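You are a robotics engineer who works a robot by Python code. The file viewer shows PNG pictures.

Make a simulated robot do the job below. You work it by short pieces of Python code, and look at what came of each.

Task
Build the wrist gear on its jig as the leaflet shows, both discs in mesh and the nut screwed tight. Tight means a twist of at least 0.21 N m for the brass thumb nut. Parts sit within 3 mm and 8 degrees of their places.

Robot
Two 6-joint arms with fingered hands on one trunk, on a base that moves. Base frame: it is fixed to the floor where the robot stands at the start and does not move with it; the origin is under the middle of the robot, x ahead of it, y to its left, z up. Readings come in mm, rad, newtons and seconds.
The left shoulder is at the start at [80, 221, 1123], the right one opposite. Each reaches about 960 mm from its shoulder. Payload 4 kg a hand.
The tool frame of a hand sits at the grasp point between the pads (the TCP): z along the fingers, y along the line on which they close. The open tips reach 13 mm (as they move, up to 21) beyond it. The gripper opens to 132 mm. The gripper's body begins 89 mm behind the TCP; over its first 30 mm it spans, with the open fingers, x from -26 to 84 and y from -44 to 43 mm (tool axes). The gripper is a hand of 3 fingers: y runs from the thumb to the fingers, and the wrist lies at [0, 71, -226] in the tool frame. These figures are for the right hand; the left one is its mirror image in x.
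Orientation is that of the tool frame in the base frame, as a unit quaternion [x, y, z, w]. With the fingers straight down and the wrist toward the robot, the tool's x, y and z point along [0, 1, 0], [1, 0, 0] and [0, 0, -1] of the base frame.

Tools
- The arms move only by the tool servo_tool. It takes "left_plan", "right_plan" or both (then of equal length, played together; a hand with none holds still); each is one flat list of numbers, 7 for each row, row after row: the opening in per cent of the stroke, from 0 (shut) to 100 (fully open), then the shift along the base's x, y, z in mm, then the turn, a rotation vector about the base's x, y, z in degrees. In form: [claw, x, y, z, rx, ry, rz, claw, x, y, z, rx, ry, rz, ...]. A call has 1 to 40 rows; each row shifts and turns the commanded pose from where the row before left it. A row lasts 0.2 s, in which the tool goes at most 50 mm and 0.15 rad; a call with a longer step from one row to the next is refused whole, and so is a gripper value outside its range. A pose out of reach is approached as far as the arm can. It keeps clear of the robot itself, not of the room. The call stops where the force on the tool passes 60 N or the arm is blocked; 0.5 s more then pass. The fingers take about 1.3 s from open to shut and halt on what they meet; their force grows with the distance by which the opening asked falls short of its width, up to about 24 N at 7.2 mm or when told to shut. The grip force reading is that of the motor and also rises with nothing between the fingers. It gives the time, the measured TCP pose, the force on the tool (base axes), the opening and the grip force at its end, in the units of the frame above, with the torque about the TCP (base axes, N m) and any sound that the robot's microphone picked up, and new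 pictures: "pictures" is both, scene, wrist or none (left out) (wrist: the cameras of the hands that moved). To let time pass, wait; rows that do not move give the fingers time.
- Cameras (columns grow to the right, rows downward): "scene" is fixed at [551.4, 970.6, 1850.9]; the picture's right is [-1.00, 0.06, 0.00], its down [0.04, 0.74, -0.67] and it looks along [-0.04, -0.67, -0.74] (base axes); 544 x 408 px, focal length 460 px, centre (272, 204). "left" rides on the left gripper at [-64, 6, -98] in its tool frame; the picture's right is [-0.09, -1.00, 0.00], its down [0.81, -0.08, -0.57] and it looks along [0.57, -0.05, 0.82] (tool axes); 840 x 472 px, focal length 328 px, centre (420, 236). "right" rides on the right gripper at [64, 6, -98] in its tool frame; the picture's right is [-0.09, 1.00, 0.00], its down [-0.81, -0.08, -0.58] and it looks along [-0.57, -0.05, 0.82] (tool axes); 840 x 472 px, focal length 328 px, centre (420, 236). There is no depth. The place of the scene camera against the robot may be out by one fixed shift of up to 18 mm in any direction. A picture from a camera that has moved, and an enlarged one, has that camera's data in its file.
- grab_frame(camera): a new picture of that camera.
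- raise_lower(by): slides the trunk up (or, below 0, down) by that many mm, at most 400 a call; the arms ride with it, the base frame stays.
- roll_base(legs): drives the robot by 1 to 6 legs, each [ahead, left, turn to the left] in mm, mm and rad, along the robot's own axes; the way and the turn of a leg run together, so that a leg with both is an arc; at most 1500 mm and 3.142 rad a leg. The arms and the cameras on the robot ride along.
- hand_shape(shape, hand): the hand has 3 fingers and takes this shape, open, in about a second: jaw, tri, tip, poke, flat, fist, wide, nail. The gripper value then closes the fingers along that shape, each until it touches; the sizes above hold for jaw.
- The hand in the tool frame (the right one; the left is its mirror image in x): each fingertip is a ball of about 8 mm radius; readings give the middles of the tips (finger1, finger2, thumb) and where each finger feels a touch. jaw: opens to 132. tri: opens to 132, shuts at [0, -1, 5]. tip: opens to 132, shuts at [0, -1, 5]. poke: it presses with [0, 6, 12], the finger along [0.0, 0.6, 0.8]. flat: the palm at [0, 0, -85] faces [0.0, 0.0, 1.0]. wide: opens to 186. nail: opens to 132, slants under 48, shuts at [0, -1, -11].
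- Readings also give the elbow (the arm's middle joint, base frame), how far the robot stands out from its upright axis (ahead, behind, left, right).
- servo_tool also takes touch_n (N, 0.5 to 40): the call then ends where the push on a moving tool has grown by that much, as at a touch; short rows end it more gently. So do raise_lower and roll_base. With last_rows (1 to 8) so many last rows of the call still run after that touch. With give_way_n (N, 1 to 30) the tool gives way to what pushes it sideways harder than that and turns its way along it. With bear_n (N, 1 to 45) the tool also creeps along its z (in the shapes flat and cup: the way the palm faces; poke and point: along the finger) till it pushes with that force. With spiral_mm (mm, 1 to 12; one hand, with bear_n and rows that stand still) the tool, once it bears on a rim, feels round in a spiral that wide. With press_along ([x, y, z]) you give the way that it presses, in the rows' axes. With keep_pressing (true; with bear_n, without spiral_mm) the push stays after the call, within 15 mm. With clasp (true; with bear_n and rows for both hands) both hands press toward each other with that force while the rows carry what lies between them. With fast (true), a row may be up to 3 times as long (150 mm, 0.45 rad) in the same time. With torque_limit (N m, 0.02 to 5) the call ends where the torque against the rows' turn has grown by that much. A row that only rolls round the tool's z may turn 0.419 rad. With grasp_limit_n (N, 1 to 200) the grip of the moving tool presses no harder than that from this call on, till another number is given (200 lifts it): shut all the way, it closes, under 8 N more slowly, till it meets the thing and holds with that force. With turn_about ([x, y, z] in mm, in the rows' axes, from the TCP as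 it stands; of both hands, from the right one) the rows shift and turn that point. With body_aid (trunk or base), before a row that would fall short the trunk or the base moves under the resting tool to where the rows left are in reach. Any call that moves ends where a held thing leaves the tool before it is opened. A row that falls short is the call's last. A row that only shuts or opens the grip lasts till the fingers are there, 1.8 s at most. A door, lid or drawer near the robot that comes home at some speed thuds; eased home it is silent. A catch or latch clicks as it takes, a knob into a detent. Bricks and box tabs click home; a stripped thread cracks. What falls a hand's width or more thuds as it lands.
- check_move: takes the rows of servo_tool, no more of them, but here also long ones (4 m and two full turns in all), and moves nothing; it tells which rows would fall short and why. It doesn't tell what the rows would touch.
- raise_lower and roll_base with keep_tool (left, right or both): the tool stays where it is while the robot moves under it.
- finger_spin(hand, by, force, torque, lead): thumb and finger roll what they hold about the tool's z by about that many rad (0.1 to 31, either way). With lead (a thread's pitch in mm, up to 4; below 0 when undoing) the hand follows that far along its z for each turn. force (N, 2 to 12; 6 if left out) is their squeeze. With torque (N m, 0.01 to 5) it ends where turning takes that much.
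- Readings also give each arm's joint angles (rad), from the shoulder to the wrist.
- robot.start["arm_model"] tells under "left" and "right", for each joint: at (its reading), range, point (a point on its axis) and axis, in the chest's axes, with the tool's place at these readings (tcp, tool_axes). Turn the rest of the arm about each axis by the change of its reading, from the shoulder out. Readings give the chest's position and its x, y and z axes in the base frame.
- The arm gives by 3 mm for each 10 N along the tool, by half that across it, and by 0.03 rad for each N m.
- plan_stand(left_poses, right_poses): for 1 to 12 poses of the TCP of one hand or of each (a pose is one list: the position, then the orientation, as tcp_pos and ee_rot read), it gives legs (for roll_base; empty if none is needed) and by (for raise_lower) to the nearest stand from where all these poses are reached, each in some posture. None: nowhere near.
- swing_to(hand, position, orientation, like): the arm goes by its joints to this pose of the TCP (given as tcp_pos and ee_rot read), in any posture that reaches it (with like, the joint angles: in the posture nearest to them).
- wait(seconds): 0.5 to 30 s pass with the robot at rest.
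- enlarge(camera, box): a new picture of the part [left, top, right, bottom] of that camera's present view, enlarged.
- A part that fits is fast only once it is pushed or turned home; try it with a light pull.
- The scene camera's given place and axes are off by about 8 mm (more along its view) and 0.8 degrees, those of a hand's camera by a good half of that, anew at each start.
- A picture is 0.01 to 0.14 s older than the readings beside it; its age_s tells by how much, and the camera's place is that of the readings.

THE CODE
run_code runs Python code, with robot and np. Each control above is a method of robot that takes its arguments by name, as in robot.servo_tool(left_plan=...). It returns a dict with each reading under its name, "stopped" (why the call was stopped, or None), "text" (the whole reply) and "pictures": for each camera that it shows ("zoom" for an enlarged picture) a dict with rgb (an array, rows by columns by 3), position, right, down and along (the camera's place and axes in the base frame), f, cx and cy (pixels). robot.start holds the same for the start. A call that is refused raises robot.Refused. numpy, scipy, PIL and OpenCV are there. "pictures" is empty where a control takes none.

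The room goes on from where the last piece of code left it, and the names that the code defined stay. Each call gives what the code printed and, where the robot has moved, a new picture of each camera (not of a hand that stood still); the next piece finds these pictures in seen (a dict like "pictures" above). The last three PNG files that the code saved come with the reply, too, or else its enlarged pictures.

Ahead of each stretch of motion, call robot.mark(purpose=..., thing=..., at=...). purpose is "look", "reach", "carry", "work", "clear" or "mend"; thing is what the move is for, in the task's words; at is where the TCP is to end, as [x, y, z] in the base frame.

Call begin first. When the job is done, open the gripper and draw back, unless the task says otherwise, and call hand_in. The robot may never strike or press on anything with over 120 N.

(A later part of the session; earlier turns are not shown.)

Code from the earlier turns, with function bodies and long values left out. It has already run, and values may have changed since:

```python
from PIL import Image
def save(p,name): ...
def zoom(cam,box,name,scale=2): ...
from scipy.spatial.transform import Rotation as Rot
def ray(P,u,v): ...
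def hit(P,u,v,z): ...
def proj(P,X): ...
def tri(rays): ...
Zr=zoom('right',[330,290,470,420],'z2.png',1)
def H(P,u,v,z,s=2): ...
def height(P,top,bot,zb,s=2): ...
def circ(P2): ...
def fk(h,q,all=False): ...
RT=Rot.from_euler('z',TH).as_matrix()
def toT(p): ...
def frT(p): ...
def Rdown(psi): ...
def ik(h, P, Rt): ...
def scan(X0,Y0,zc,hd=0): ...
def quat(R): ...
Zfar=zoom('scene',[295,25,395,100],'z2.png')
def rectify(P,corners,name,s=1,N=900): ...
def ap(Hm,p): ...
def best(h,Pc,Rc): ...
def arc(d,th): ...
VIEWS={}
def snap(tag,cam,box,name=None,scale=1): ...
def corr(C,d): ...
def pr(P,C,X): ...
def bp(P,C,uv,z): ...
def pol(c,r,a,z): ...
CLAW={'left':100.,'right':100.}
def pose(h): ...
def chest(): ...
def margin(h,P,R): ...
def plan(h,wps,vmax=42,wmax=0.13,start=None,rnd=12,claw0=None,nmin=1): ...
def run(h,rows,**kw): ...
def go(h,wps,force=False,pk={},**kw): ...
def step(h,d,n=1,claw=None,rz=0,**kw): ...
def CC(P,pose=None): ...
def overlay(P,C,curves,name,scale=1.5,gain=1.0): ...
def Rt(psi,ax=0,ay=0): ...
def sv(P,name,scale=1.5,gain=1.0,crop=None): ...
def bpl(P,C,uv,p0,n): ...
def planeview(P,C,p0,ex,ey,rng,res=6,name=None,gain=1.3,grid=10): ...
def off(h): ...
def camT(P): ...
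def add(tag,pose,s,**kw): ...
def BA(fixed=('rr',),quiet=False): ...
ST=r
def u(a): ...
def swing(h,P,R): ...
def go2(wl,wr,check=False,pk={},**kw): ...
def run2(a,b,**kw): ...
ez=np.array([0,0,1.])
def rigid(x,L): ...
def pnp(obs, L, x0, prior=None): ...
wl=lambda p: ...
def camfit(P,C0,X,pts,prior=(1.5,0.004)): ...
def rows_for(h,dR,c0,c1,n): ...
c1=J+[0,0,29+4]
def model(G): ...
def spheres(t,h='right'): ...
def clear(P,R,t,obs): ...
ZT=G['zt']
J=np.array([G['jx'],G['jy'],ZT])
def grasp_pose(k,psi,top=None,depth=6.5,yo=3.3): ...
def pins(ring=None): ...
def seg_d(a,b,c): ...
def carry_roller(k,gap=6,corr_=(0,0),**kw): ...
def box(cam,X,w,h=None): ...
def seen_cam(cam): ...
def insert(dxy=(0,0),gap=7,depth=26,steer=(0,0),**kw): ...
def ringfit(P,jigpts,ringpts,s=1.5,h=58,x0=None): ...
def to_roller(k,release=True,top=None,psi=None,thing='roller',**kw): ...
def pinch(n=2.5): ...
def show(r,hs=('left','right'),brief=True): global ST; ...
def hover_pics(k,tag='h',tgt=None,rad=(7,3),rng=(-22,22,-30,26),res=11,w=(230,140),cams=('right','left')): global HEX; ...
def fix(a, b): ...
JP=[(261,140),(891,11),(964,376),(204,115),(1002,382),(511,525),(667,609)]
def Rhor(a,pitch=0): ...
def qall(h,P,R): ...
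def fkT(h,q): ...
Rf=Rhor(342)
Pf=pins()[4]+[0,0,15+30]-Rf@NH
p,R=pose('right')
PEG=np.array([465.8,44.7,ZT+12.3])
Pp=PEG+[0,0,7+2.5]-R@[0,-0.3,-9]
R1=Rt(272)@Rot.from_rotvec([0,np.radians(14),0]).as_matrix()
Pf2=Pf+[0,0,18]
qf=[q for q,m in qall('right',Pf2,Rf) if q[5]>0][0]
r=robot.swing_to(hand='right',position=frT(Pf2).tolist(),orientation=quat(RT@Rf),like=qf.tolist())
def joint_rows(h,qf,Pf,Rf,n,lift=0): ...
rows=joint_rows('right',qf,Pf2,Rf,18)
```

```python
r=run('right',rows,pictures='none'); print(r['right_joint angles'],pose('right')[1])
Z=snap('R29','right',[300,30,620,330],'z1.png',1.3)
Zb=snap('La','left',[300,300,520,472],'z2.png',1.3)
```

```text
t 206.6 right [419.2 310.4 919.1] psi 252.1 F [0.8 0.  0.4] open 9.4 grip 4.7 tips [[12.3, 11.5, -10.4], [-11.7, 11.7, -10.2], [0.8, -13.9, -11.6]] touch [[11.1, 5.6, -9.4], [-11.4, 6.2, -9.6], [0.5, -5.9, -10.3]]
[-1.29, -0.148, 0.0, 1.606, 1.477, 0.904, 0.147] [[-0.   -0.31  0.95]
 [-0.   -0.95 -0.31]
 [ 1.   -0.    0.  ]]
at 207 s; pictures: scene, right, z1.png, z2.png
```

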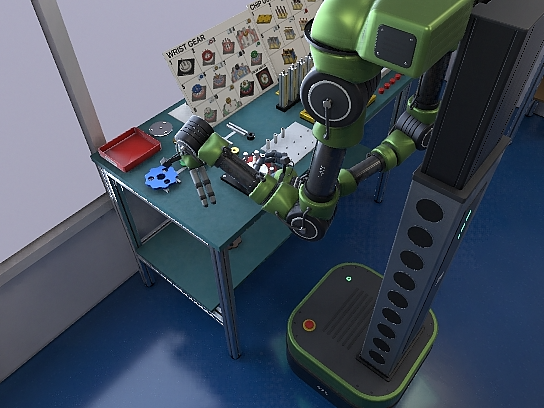

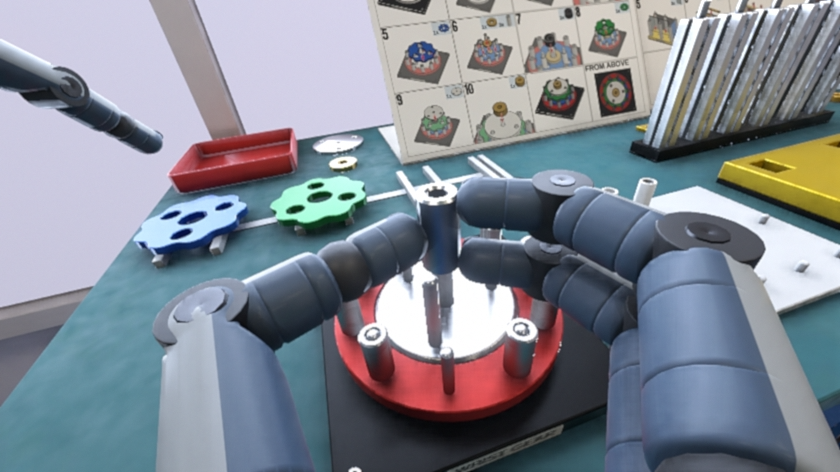

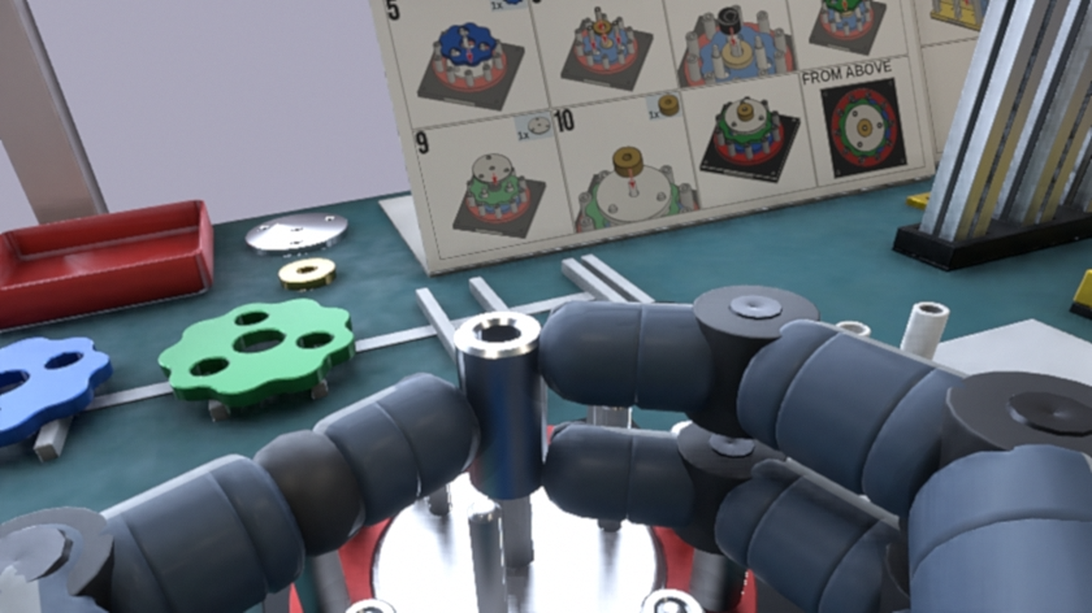

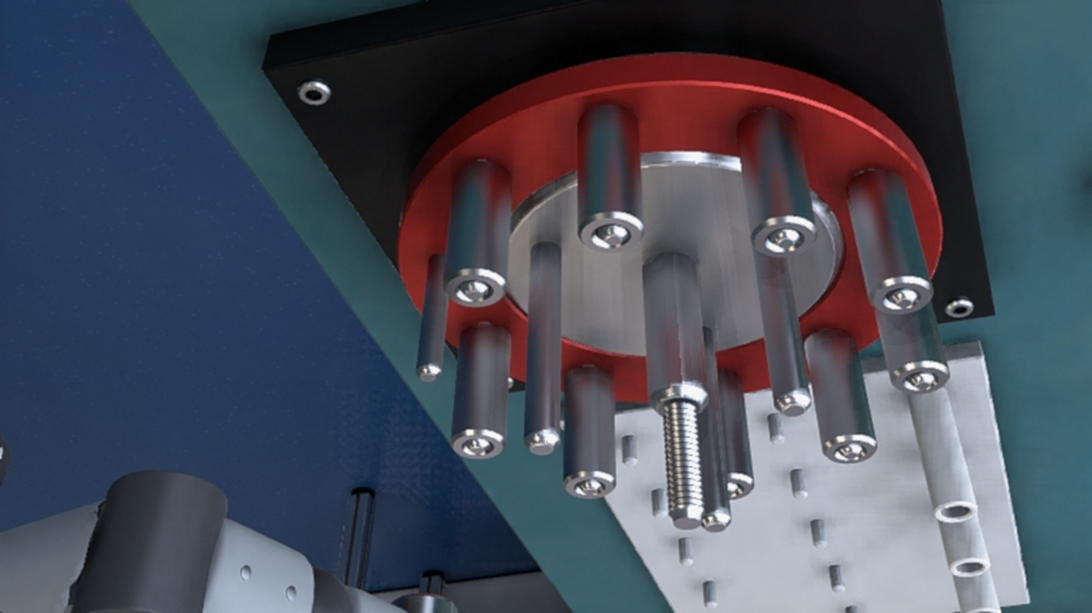

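```python
Ph=pins()[4]+[0,0,21.5]-Rf@[0,-0.3,-9.3]
r=go('right',[(Ph+12*ez,Rf,0,22),(Ph,None,0,10)],pictures='none'); hover_pics(4,rng=(-22,22,-42,22),w=(300,170))
```

```text
t 208.0 right [415.6 309.4 879.4] psi 251.9 F [-0.2  0.4 -0.7] open 9.4 grip 4.2 tips [[12.3, 11.5, -10.4], [-11.7, 11.4, -11.0], [0.8, -13.9, -11.6]] touch [[10.8, 6.4, -10.3], [-12.5, 6.3, -10.3], [0.1, -7.2, -11.2]]
right picture right = bench [-0.3  -0.95]
left picture right = bench [-0.91  0.41]
at 208 s; pictures: scene, right, hover.png
```

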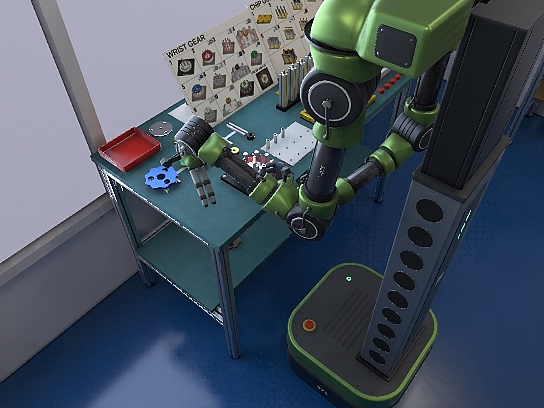

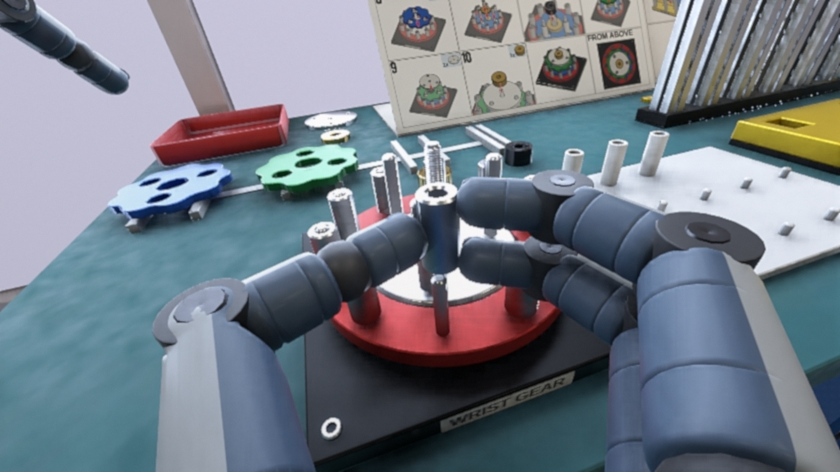

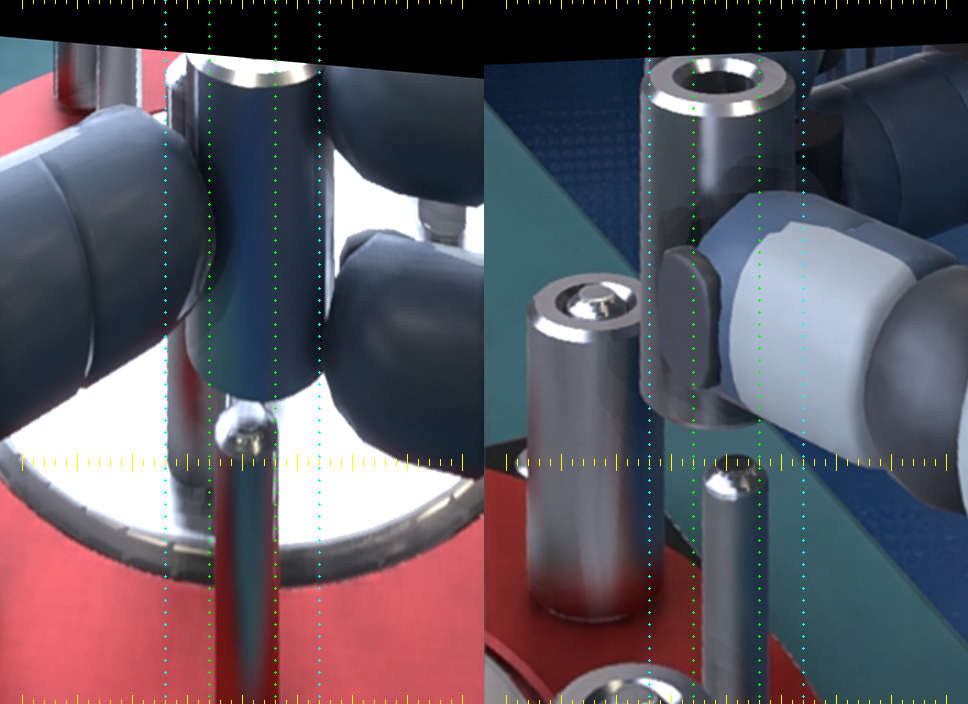

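```python
d=fix(1.1,-1.55); print(d)
r=insert(d,gap=7,depth=17,pictures='none')
Zb=snap('La','left',[300,300,520,472],'z2.png',1.3)
```

```text
[-1.03  1.48]
t 210.2 right [414.1 310.4 855.3] psi 251.9 F [ 0.6  0.4 -0.2] open 9.4 grip 5.6 tips [[12.3, 11.5, -10.4], [-11.7, 11.4, -11.0], [0.8, -13.9, -11.6]] touch [[12.0, 6.2, -10.6], [-12.5, 6.4, -10.5], [0.5, -7.2, -11.1]]
at 210 s; pictures: scene, right, z2.png
```

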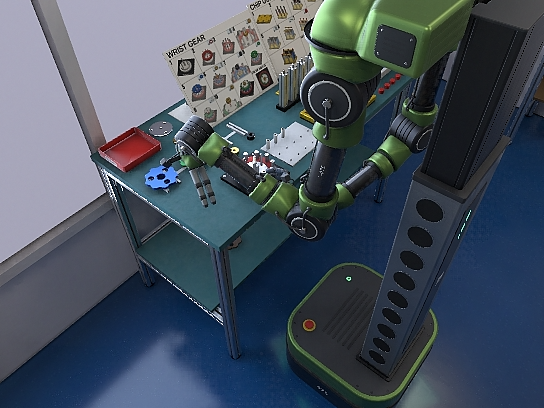

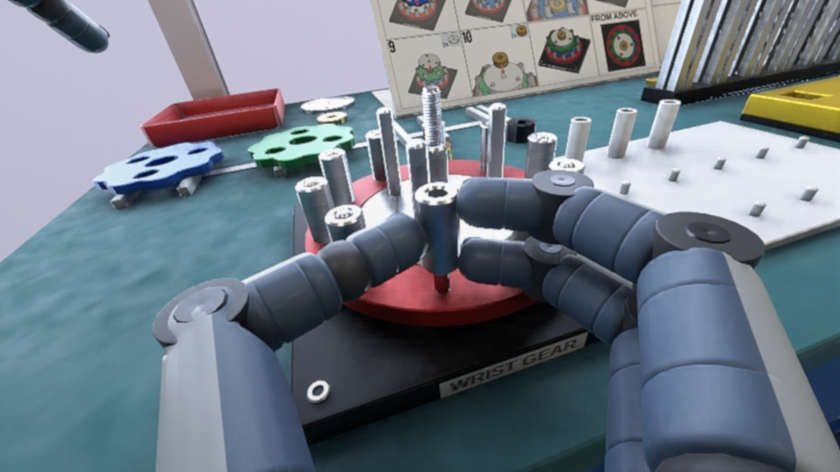

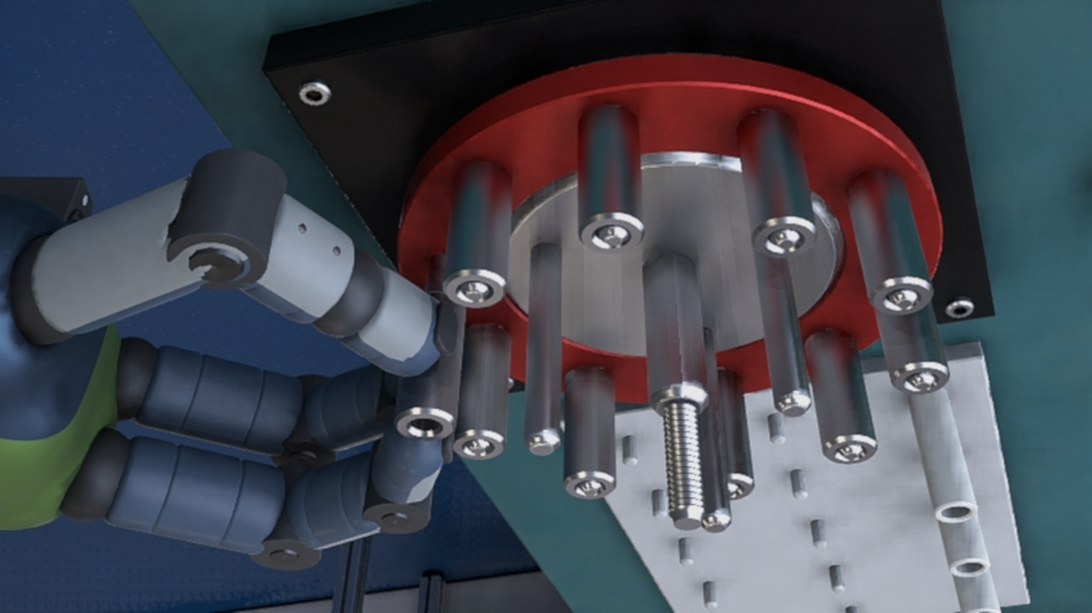

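```python
robot.mark(purpose='clear',thing='roller',at=frT(pose('right')[0]+[0,0,60]).tolist())
r=run('right',[[15,0,0,0,0,0,0]],pictures='none'); p,_=pose('right')
r=go('right',[(p+[-3,1,30],None,15,14),(p+[0,0,66],None,20,25)],pictures='none')
Zb=snap('La','left',[320,290,560,472],'z2.png',1.5)
Zr['cam']='right'; Zfar['cam']='scene'; Zo=snap('Sor','scene',[322,48,352,72]) 
def topview(P,c,half=30,res=10,name=None,C=None,gain=1.3):
    im=planeview(P,CC(P) if C is None else C,np.array(c,float),np.array([0,-1.,0]),np.array([-1.,0,0]),[-half,half,-half,half],res,'/tmp/t.png',gain=gain); return np.array(Image.open('/tmp/t.png'))
c1=bp(Zr,CC(Zr),(424,217),ZT+10)[0]; c2=bp(Zfar,CC(Zfar),(451/2,372/2),ZT+10)[0]; print(c1,c2)
Image.fromarray(np.concatenate([topview(Zr,c1,25,9),topview(Zfar,c2,25,9)],1)).save('z1.png')
def hT(P,top,bot,zb,s=2):
    C=CC(P); B=bp(P,C,np.array(bot)/s,zb)[0]; d=bp(P,C,np.array(top)/s,zb)[0]-C[0]; t=((B[:2]-C[0][:2])@d[:2])/(d[:2]@d[:2]); return B.round(0),round((C[0]+t*d)[2])
print('cam h',hT(Zfar,(451,391),(451,407),ZT))
print('panel',hT(Zfar,(550,250),(524,502),ZT+20),hT(Zfar,(697,149),(669,396),ZT+20),hT(Zfar,(738,120),(702,367),ZT+20),hT(Zfar,(875,25),(838,268),ZT+20))
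print('post',hT(Zfar,(342,181),(330,555),ZT+12),'rail',bp(Zfar,CC(Zfar),np.array([(375,398),(540,282),(483,167)])/2,ZT+10))
```

```text
t 211.2 right [414.3 310.4 855.3] psi 251.9 F [ 0.2 -0.5 -0.4] open 19.0 grip 0.1
Traceback (most recent call last):
  File "code87", line 4, in <module>
    r=go('right',[(p+[-3,1,30],None,15,14),(p+[0,0,66],None,20,25)],pictures='none')
  File "code22", line 37, in go
    if m<0.01 and not force: raise Exception('margin %.3f'%m)
                             ^^^^^^^^^^^^^^^^^^^^^^^^^^^^^^^^
Exception: margin 0.006
at 211 s; pictures: scene, right
```

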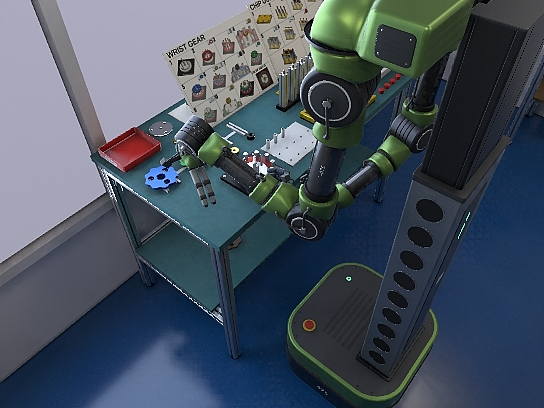

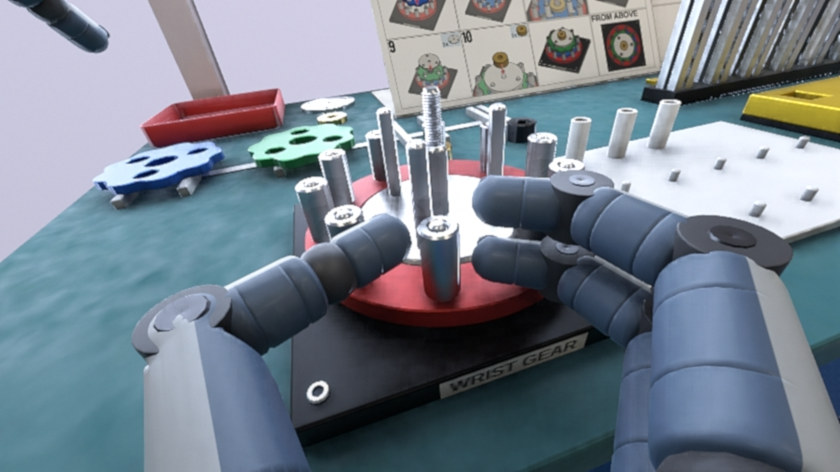

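```python
snap('Rlow','right',[260,60,620,330]); snap('Rlowcap','right',[280,90,400,160])
r=go('right',[(p+[-3,1,30],None,15,14),(p+[0,0,66],None,20,25)],force=True,pictures='none')
Zb=snap('La','left',[320,290,560,472],'z2.png',1.5)
Zr['cam']='right'; Zfar['cam']='scene'
def topview(P,c,half=30,res=10,name=None,C=None,gain=1.3):
    im=planeview(P,CC(P) if C is None else C,np.array(c,float),np.array([0,-1.,0]),np.array([-1.,0,0]),[-half,half,-half,half],res,'/tmp/t.png',gain=gain); return np.array(Image.open('/tmp/t.png'))
c1=bp(Zr,CC(Zr),(424,217),ZT+10)[0]; c2=bp(Zfar,CC(Zfar),(451/2,372/2),ZT+10)[0]; print(c1,c2)
Image.fromarray(np.concatenate([topview(Zr,c1,25,9),topview(Zfar,c2,25,9)],1)).save('z1.png')
def hT(P,top,bot,zb,s=2):
    C=CC(P); B=bp(P,C,np.array(bot)/s,zb)[0]; d=bp(P,C,np.array(top)/s,zb)[0]-C[0]; t=((B[:2]-C[0][:2])@d[:2])/(d[:2]@d[:2]); return B.round(0),round((C[0]+t*d)[2])
print('cam h',hT(Zfar,(451,391),(451,407),ZT))
print('panel',hT(Zfar,(550,250),(524,502),ZT+20),hT(Zfar,(697,149),(669,396),ZT+20),hT(Zfar,(738,120),(702,367),ZT+20),hT(Zfar,(875,25),(838,268),ZT+20))
print('post',hT(Zfar,(342,181),(330,555),ZT+12),'rail',bp(Zfar,CC(Zfar),np.array([(375,398),(540,282),(483,167)])/2,ZT+10))
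```

```text
t 212.8 right [414.3 309.9 921.3] psi 251.9 F [ 1.1 -0.5  0.3] open 25.6 grip 0.0
[ 662.73 -465.43  809.37] [ 658.56 -459.67  809.37]
cam h (array([ 653., -453.,  799.]), 806)
panel (array([ 576., -384.,  819.]), 922) (array([ 574., -482.,  819.]), 920) (array([ 575., -508.,  819.]), 921) (array([ 574., -606.,  819.]), 920)
post (array([ 619., -320.,  811.]), 960) rail [[ 670.81 -425.24  809.37]
 [ 669.49 -539.06  809.37]
 [ 739.43 -602.34  809.37]]
at 213 s; pictures: scene, right, z2.png, t.png, z1.png
```

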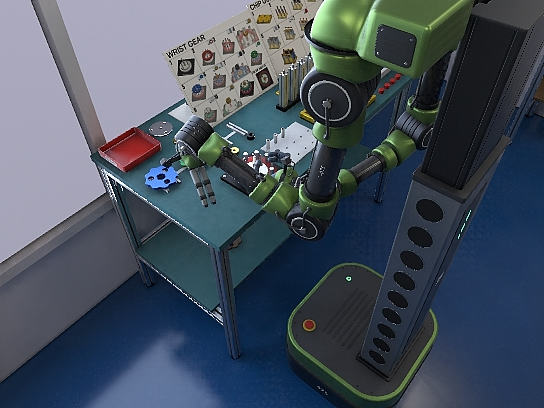

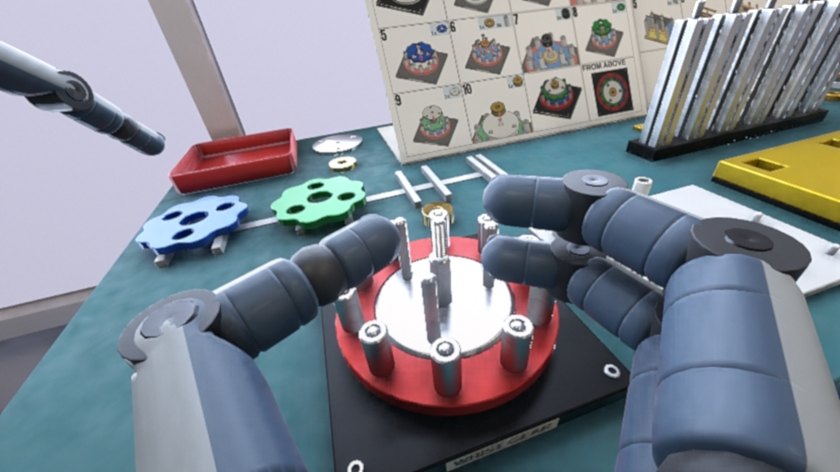

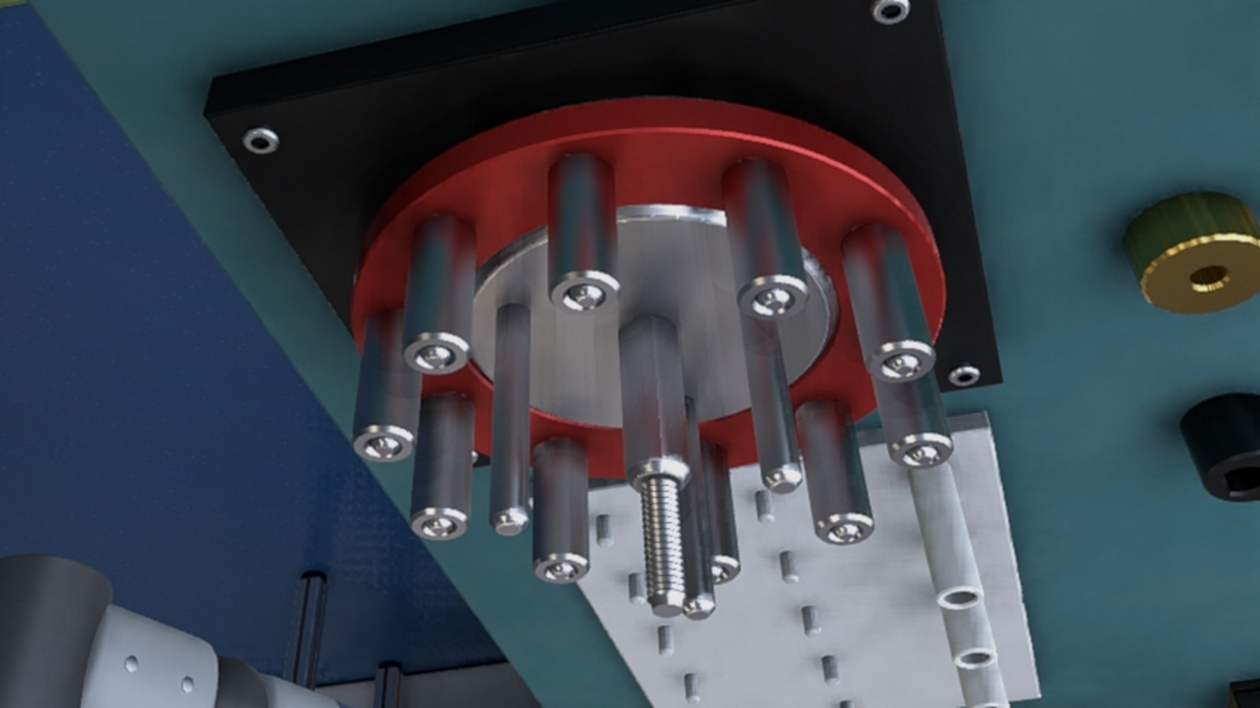

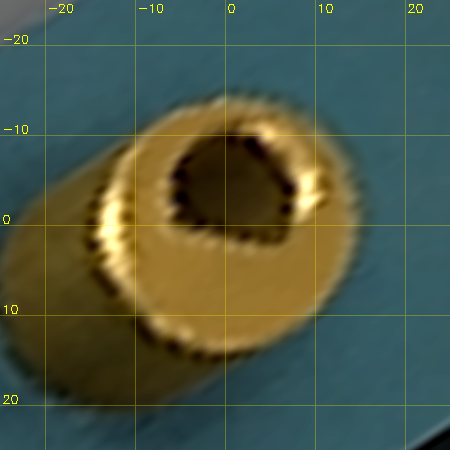

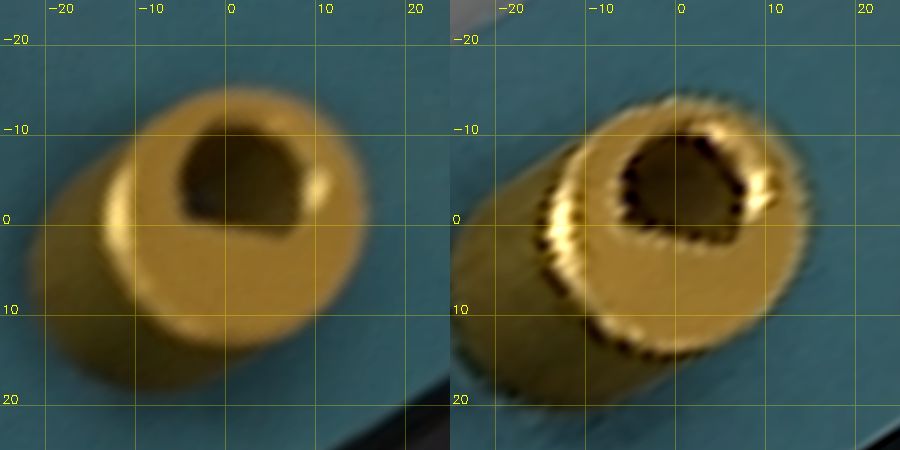

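```python
RING=ringfit(VIEWS['La'],JP,[(584,296),(773,300),(902,365),(922,454),(845,528),(562,571),(440,523),(383,446),(436,357)])
OC=np.array([660.5,-462.5,ZT])
Pv=np.array([640,-440,1015.]); Rv=Rt(170); qv,m=margin('right',Pv,Rv); print(qv,m)
rows=joint_rows('right',qv,Pv,Rv,30); print(np.linalg.norm(rows[:,1:4],axis=1).max(),np.radians(np.linalg.norm(rows[:,4:],axis=1).max()))
q0=np.array(ST['right_joint angles'])
for s in np.linspace(0,1,11):
    P,R,pts=fkT('right',q0+(qv-q0)*s); print(round(s,1),P.round(0),'wrist',pts[5].round(0),'elbow',pts[3].round(0))
for dz in (0,80,110,130):
    print(dz,[round(float(margin('right',[*OC[:2],z+dz],Rt(170))[1]),2) for z in (798,850,900,1015)],round(margin('left',pose('left')[0]+dz*ez,pose('left')[1])[1],2))
```

```text
camfit [1, 0, 3, 9, 11, 5, 7] [ 0.66 -0.08 -0.28] [-0.05  0.01 -0.03] res [ 0.6  0.3 -0.2 -0.8 -0.4 -0.6  0.7 -0.7 -0.1  0.2 -1.6  1.7  0.5  0.2]
ring [-0.01  1.11 -0.53] [2, 1, 0, 9, 8, 6, 5, 4, 3] [ 0.5  0.  -0.2 -0.4  0.4 -0.4  0.8  0.3  0.5  2.1 -0.4 -0.2 -0.9  1.7  1.   0.2 -1.6 -0.3 -0.   1.8]
[ 0.73  0.88  0.    1.03  0.36 -1.3   2.6 ] 0.406705541786601
53.34980670225121 0.11784206920535917
0.0 [412. 311. 922.] wrist [176. 313. 922.] elbow [ 84. -11. 995.]
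0.1 [491. 332. 937.] wrist [255. 326. 937.] elbow [ 99.  25. 995.]
0.2 [577. 334. 953.] wrist [342. 318. 956.] elbow [127.  53. 999.]
0.3 [664. 311. 967.] wrist [430. 286. 979.] elbow [ 164.   69. 1007.]
0.4 [745. 260. 975.] wrist [ 512.  229. 1007.] elbow [ 208.   69. 1019.]
0.5 [810. 179. 978.] wrist [ 583.  150. 1038.] elbow [ 252.   54. 1035.]
0.6 [850.  71. 977.] wrist [ 635.   50. 1072.] elbow [ 292.   23. 1054.]
0.7 [856. -59. 975.] wrist [ 662.  -65. 1110.] elbow [ 322.  -22. 1077.]
0.8 [ 822. -197.  978.] wrist [ 662. -188. 1151.] elbow [ 339.  -78. 1103.]
0.9 [ 749. -328.  990.] wrist [ 631. -311. 1194.] elbow [ 339. -140. 1131.]
1.0 [ 642. -440. 1015.] wrist [ 571. -427. 1240.] elbow [ 322. -203. 1162.]
0 [-1.0, -1.0, -1.0, 0.46] 0.39
80 [-1.0, 0.48, 0.49, 0.39] 0.3
110 [0.3, 0.52, 0.46, 0.38] 0.22
130 [0.47, 0.49, 0.44, 0.36] 0.16
at 213 s; pictures: none, as the robot has not moved
```

```python
P1=np.array([480,20,975.]); R1=Rt(222); q1,m=margin('right',P1,R1); print(q1,m)
q0=np.array(ST['right_joint angles'])
print([fkT('right',q0+(q1-q0)*s)[0].round(0).tolist() for s in np.linspace(0,1,9)])
a=joint_rows('right',q1,P1,R1,20); b,m=plan('right',[(np.array([520,-160,1015.]),Rt(200),None),(np.array([OC[0]-6,OC[1]+6,1015.]),Rt(170),30)],start=(P1,R1)); print(m,len(b),np.linalg.norm(a[:,1:4],axis=1).max(),np.radians(np.linalg.norm(a[:,4:],axis=1).max()))
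rows=np.r_[a,b]; print(robot.check_move(right_plan=rows.ravel().tolist())['text'])
```

```text
[ 0.09  0.06  0.    2.24  0.51 -1.76  2.55] 0.24787979495731238
[[412.0, 311.0, 922.0], [468.0, 347.0, 958.0], [513.0, 370.0, 994.0], [548.0, 372.0, 1018.0], [571.0, 349.0, 1023.0], [583.0, 296.0, 1010.0], [577.0, 214.0, 989.0], [544.0, 116.0, 974.0], [481.0, 21.0, 975.0]]
0.19517922021135492 14 43.769321893757045 0.16188925591323583
every row is in reach
right fingertips at the last pose, as now bent (base frame): [[139.0, -772.0, 1024.0], [159.0, -757.0, 1024.0], [175.0, -799.0, 1026.0]]
at 213 s; pictures: scene
```

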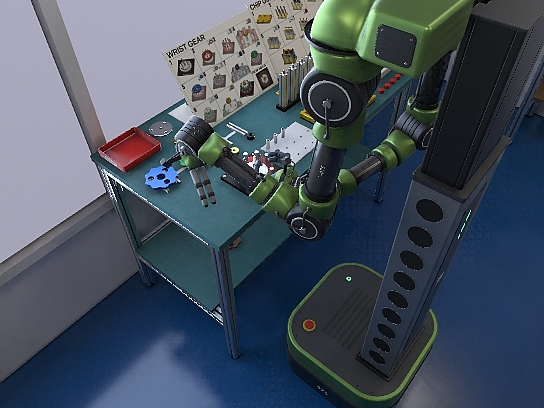

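```python
a=joint_rows('right',q1,P1,R1,23); rows=np.r_[a,b]
robot.mark(purpose='reach',thing='orange cam',at=frT([OC[0],OC[1],798]).tolist())
r=run('right',rows,pictures='none'); print(r['right_joint angles'])
assert not r['stopped'] and np.linalg.norm(pose('right')[0]-[OC[0]-6,OC[1]+6,1015])<8
r=robot.raise_lower(by=-120,keep_tool='left'); show(r)
Z=snap('R30','right',[330,0,560,200],'z1.png',1.5)
```

```text
t 221.6 right [ 654.5 -455.  1014. ] psi 170.3 F [-0.1  0.5 -0.2] open 38.7 grip 0.0
[0.735, 0.948, 0.0, 0.904, 0.377, -1.255, 2.564]
t 224.1 left [506.  501.3 906.6] psi 157.7 F [ 0.6  0.2 -0.2] open 186.2 grip 0.1
t 224.1 right [ 655.9 -455.5  894.2] psi 170.3 F [0.  0.  0.3] open 38.7 grip 0.0
at 224 s; pictures: scene, right, z1.png
```

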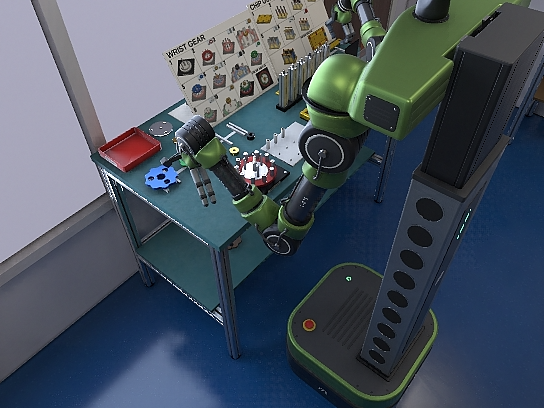

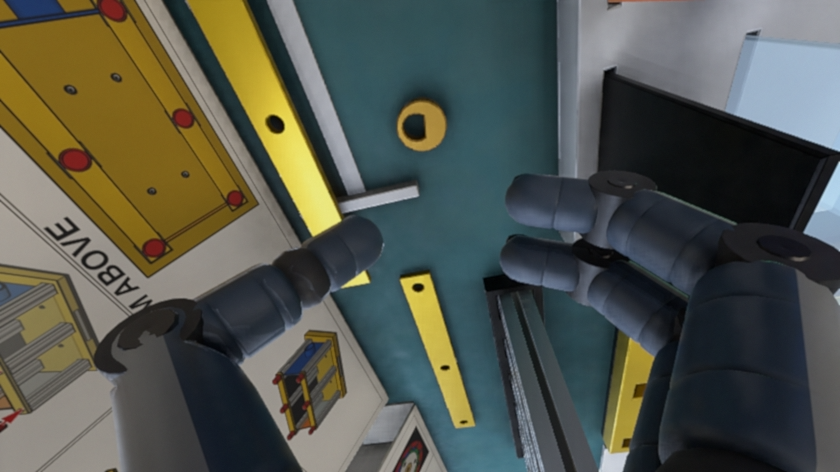

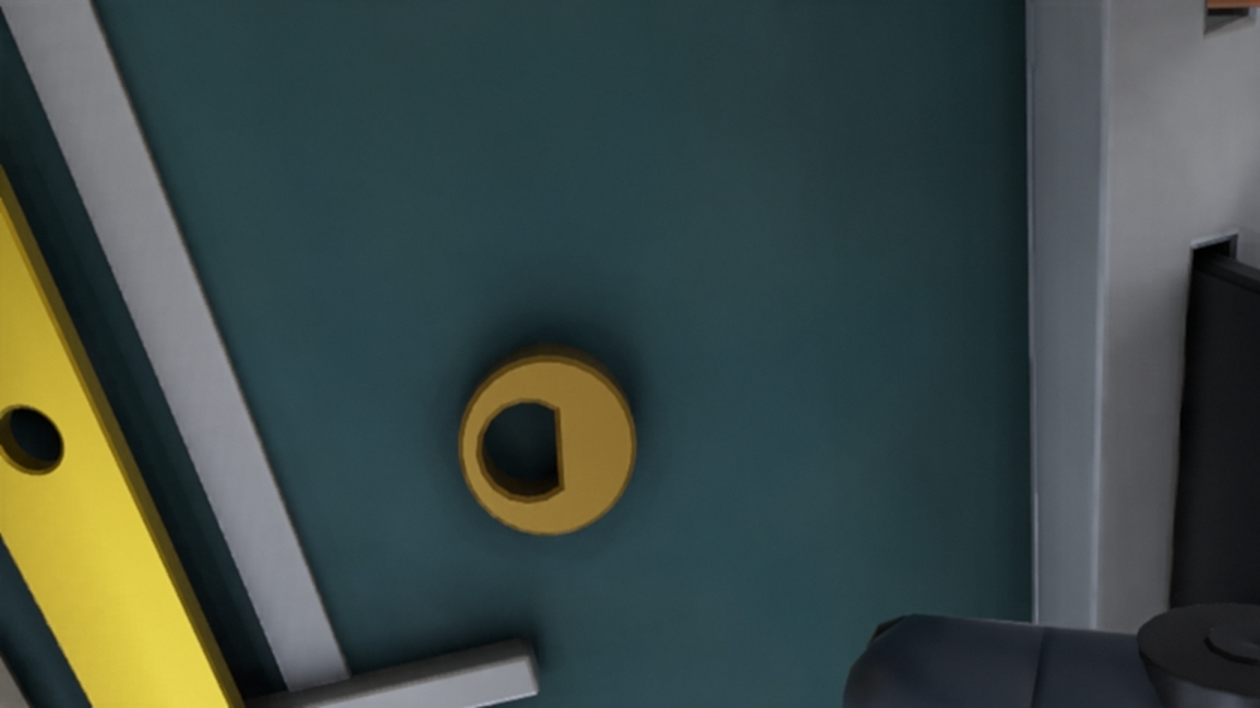

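```python
P=VIEWS['R30']; C=CC(P); p0,R=pose('right')
c,r_,s=circ(bp(P,C,np.array([(459,446),(547,535),(636,446),(484,510),(612,510),(610,381),(484,381)])/1.5,ZT+9.5)); print('cam',c,r_,s)
f=bp(P,C,np.array([(560,409),(564,489)])/1.5,ZT+10); fa=np.degrees(np.arctan2(*(f[1]-f[0])[1::-1]))+90; print('flat normal',fa,np.linalg.norm(f[0]-f[1]))
hc,hr,s=circ(bp(P,C,np.array([(477,448),(492,413),(527,399),(492,486),(528,502),(560,409),(564,489)])/1.5,ZT+10)); print('hole',hc,hr,np.linalg.norm(c-hc),np.degrees(np.arctan2(*(c-hc)[::-1])),'flat dist',(f.mean(0)[:2]-hc)@u(fa)[:2])
Pa=snap('R30all','right',[0,0,840,472]); Ca=CC(Pa)
print('panel foot',bp(Pa,Ca,[(604,70),(598,160)],ZT+20),'base edge',bp(Pa,Ca,[(579,60),(579,160)],ZT+20))
print('f1 PIP',R.T@(bpl(Pa,Ca,(783,246),p0+R[:,0]*23,R[:,0])[0]-p0),'th PIP',R.T@(bpl(Pa,Ca,(148,333),p0+R[:,0]*11.5,R[:,0])[0]-p0),'f1 DIP',R.T@(bpl(Pa,Ca,(620,183),p0+R[:,0]*21.5,R[:,0])[0]-p0),ST['right_fingertips'])
OC=np.array([*c,ZT])
```

```text
cam [ 660.08 -464.06] 13.913174196535286 0.13772331121062018
flat normal 169.02429994196538 12.336043095493459
hole [ 662.94 -464.63] 8.014232546083717 2.912650532416503 168.81544660407232 flat dist 5.176362064358961
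panel foot [[ 569.45 -471.63  819.37]
 [ 569.84 -425.68  819.37]] base edge [[ 580.92 -478.9   819.37]
 [ 579.93 -428.25  819.37]]
f1 PIP [ 23.    58.93 -51.18] th PIP [ 11.5  -62.61 -52.91] f1 DIP [ 21.5   46.14 -21.09] [[11.4, 28.3, -10.4], [-12.4, 26.1, -10.5], [0.5, -28.1, -12.2]]
at 224 s; pictures: 307_zoom.png
```

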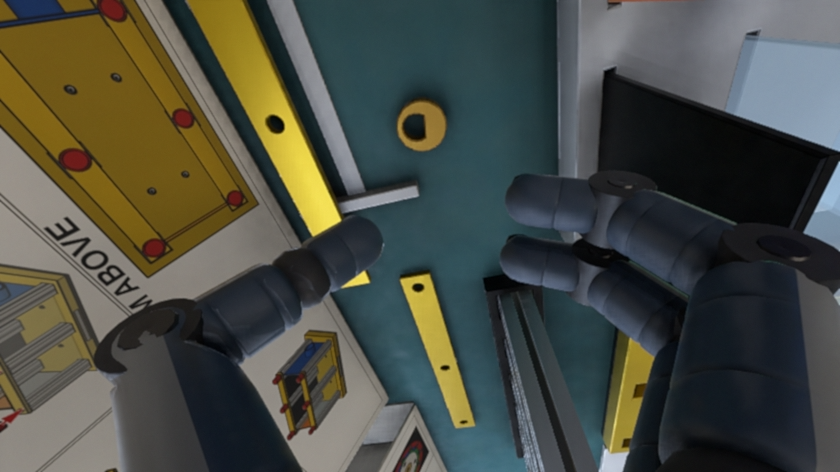

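```python
Rg=Rt(169,-2.2); Pg=OC+[0,0,10]-Rg@[0,1.5,-11.5]
robot.mark(purpose='reach',thing='orange cam',at=frT(Pg).tolist())
r=go('right',[(Pg+40*ez,Rg,28,26),(Pg+14*ez,None,27,16),(Pg+5*ez,None,27,6)],pictures='none')
P=snap('R31','right',[330,110,600,310],'z0.png'); c,r_,s=circ(bp(P,CC(P),[(0,0)],ZT+9.5).repeat(3,0)+np.eye(3)); print(ST['right_fingertips'])
overlay(P,CC(P),[pol(OC,14,np.arange(0,360,10.),ZT+9.5),pol(OC,14,np.arange(0,360,10.),ZT)],'z1.png',1.3)
```

```text
t 226.8 right [ 661.1 -464.4  803.3] psi 168.6 F [-0.1 -0.4  0.5] open 36.6 grip 0.0
[[11.9, 25.3, -11.4], [-12.4, 26.1, -10.5], [0.5, -28.1, -12.2]]
at 227 s; pictures: scene, right, z0.png, z1.png
```

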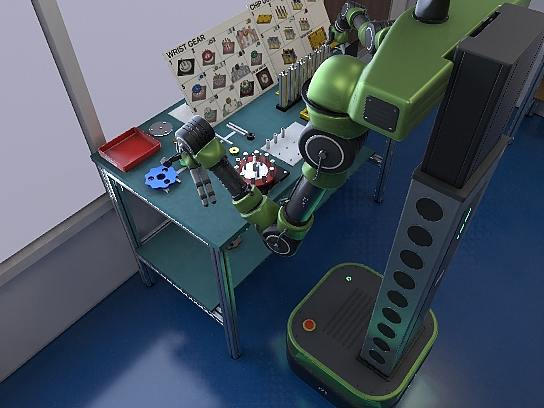

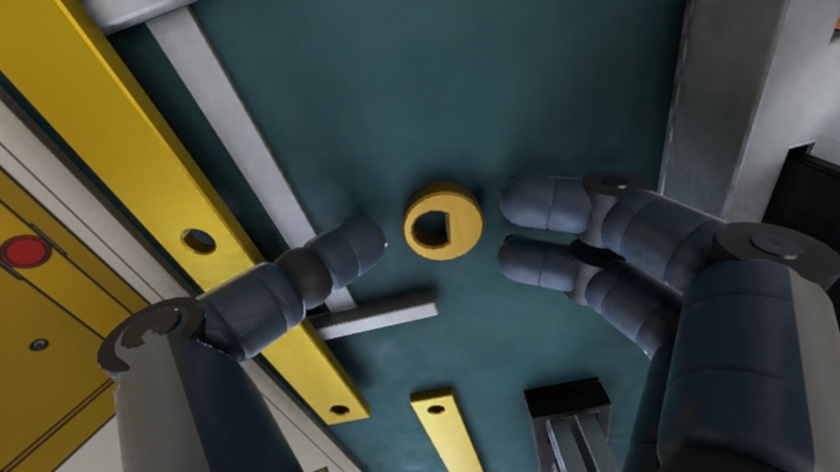

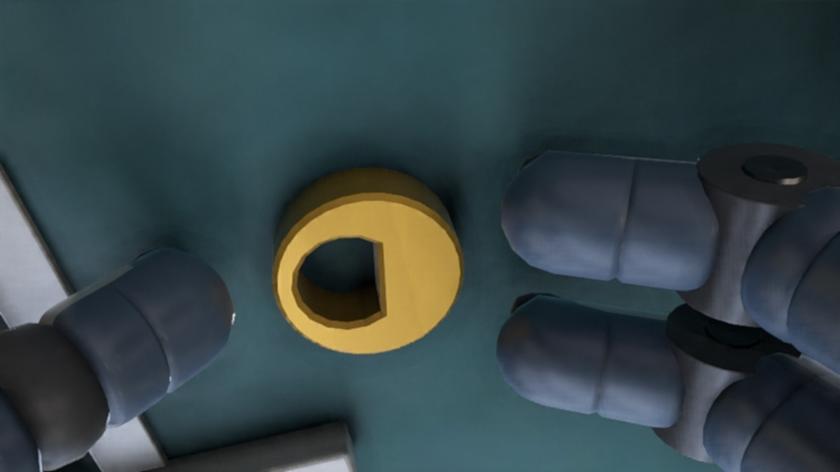

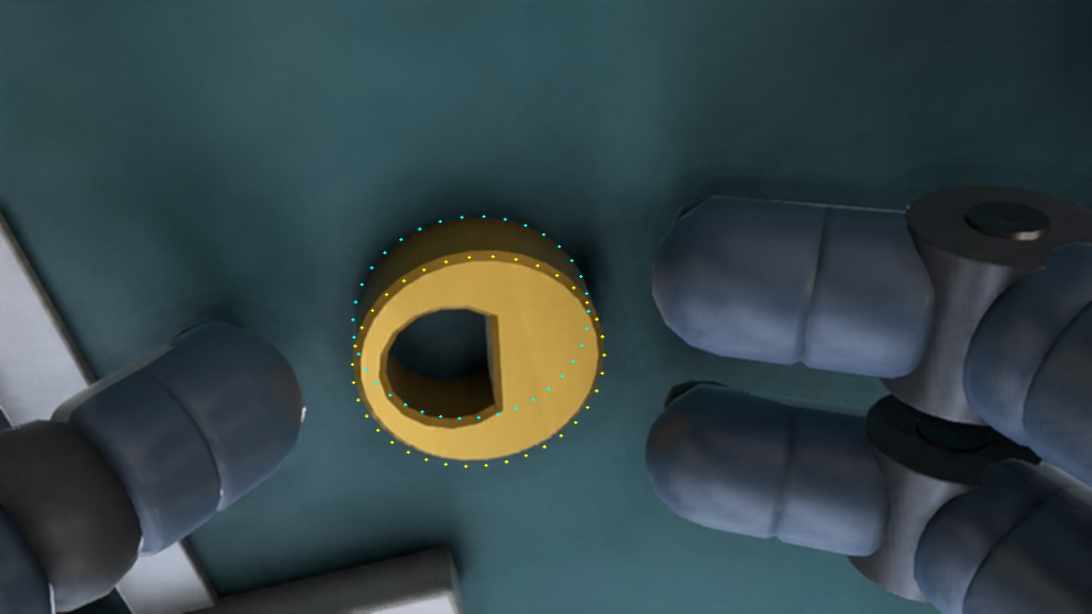

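```python
r=run('right',[[27,0,0,0,0,0,0]]*3,bear_n=4,pictures='none')
r=run('right',[[0,0,0,0,0,0,0]]*2,bear_n=4,grasp_limit_n=5,pictures='none')
P=snap('R32','right',[330,110,600,310])
robot.mark(purpose='carry',thing='orange cam',at=frT(J+[0,-1,45]).tolist())
r=run('right',[[0,0,0,z,0,0,0] for z in (3,5,6)],pictures='none')
P2=snap('R33','right',[330,110,600,310]); Image.fromarray(np.concatenate([P['rgb'][80:420,130:700],P2['rgb'][80:420,130:700]],1)).save('z1.png')
```

```text
t 227.8 right [ 660.3 -465.2  800.5] psi 168.6 F [0.9 0.5 3.2] open 36.7 grip 0.1 tips [[11.9, 25.3, -11.4], [-12.4, 26.1, -10.5], [0.0, -27.3, -12.3]] touch [None, None, [-0.9, -26.2, -2.0]]
t 229.2 right [ 660.2 -464.7  798.1] psi 168.6 F [ 0.4 -0.2  2.9] open 21.7 grip 4.7 tips [[12.2, 16.6, -11.0], [-11.8, 17.8, -10.3], [0.0, -19.3, -13.0]] touch [[7.2, 11.9, -6.4], [-8.5, 12.5, -7.2], [-1.6, -14.0, -8.3]]
t 230.3 right [ 660.7 -463.1  812.2] psi 168.6 F [ 0.9 -0.4  0. ] open 21.3 grip 4.6 tips [[12.2, 16.6, -11.0], [-11.8, 17.8, -10.3], [0.0, -19.3, -13.0]] touch [[7.0, 11.3, -5.0], [-7.6, 13.7, -5.3], [-0.8, -12.5, -10.8]]
at 230 s; pictures: scene, right, z1.png
```

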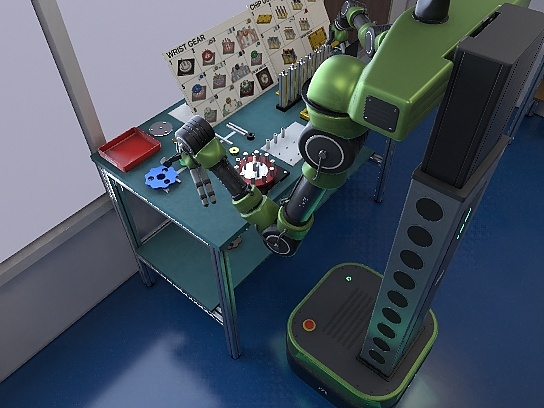

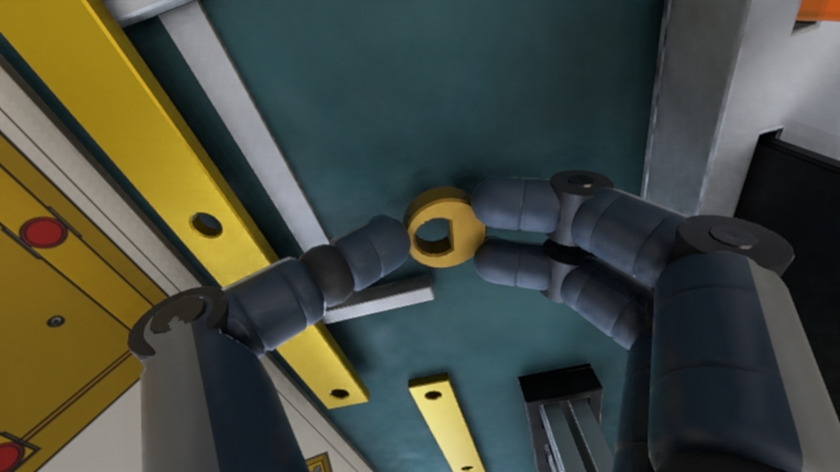

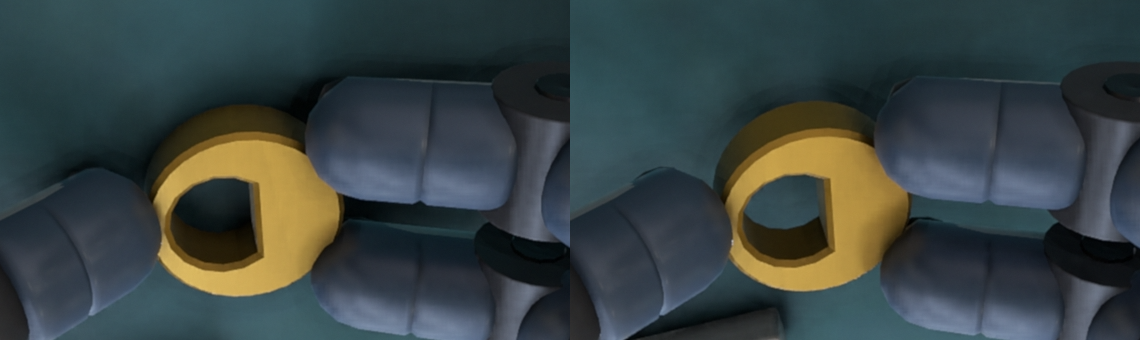

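```python
r=robot.wait(seconds=3); show(r,('right',))
P3=snap('R34','right',[330,110,600,310]); Image.fromarray(np.concatenate([P2['rgb'][80:420,130:700],P3['rgb'][80:420,130:700]],1)).save('z1.png')
def ymask(P): a=P['rgb'].astype(int); return (a[...,0]-a[...,2]>45)&(a[...,0]>120)
for Q in (P,P2,P3): m=ymask(Q)[:,200:600]; yy,xx=np.nonzero(m); print(xx.mean(),yy.mean(),len(xx))
```

```text
t 233.3 right [ 660.6 -463.1  811.9] psi 168.6 F [ 0.3 -0.7  0. ] open 21.3 grip 4.1 tips [[12.2, 16.6, -11.0], [-11.8, 17.8, -10.3], [0.0, -19.3, -13.0]] touch [[7.0, 11.9, -5.2], [-7.3, 12.6, -4.0], [-1.4, -11.8, -11.2]]
186.876828079298 291.5736106597335 15385
182.41702670160777 285.8739995750407 14119
182.03128430296377 285.75281284302963 14576
at 233 s; pictures: scene, z1.png
```

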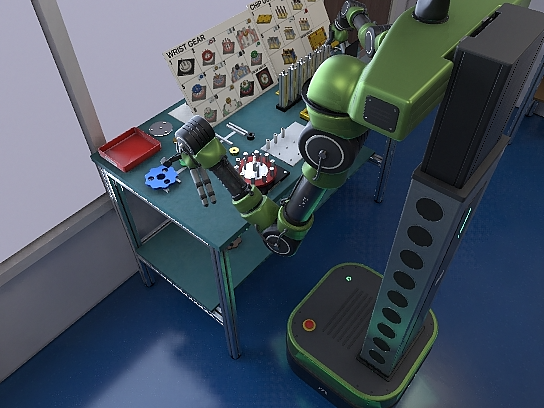

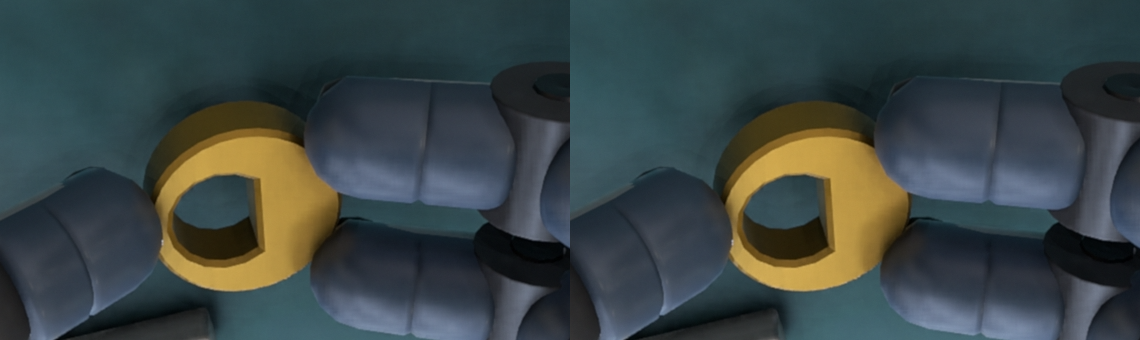

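```python
P=snap('R35','right',[375,178,515,274],'z1.png',1.5); print(P['f'])
```

```text
1612.1
at 233 s; pictures: z1.png
```

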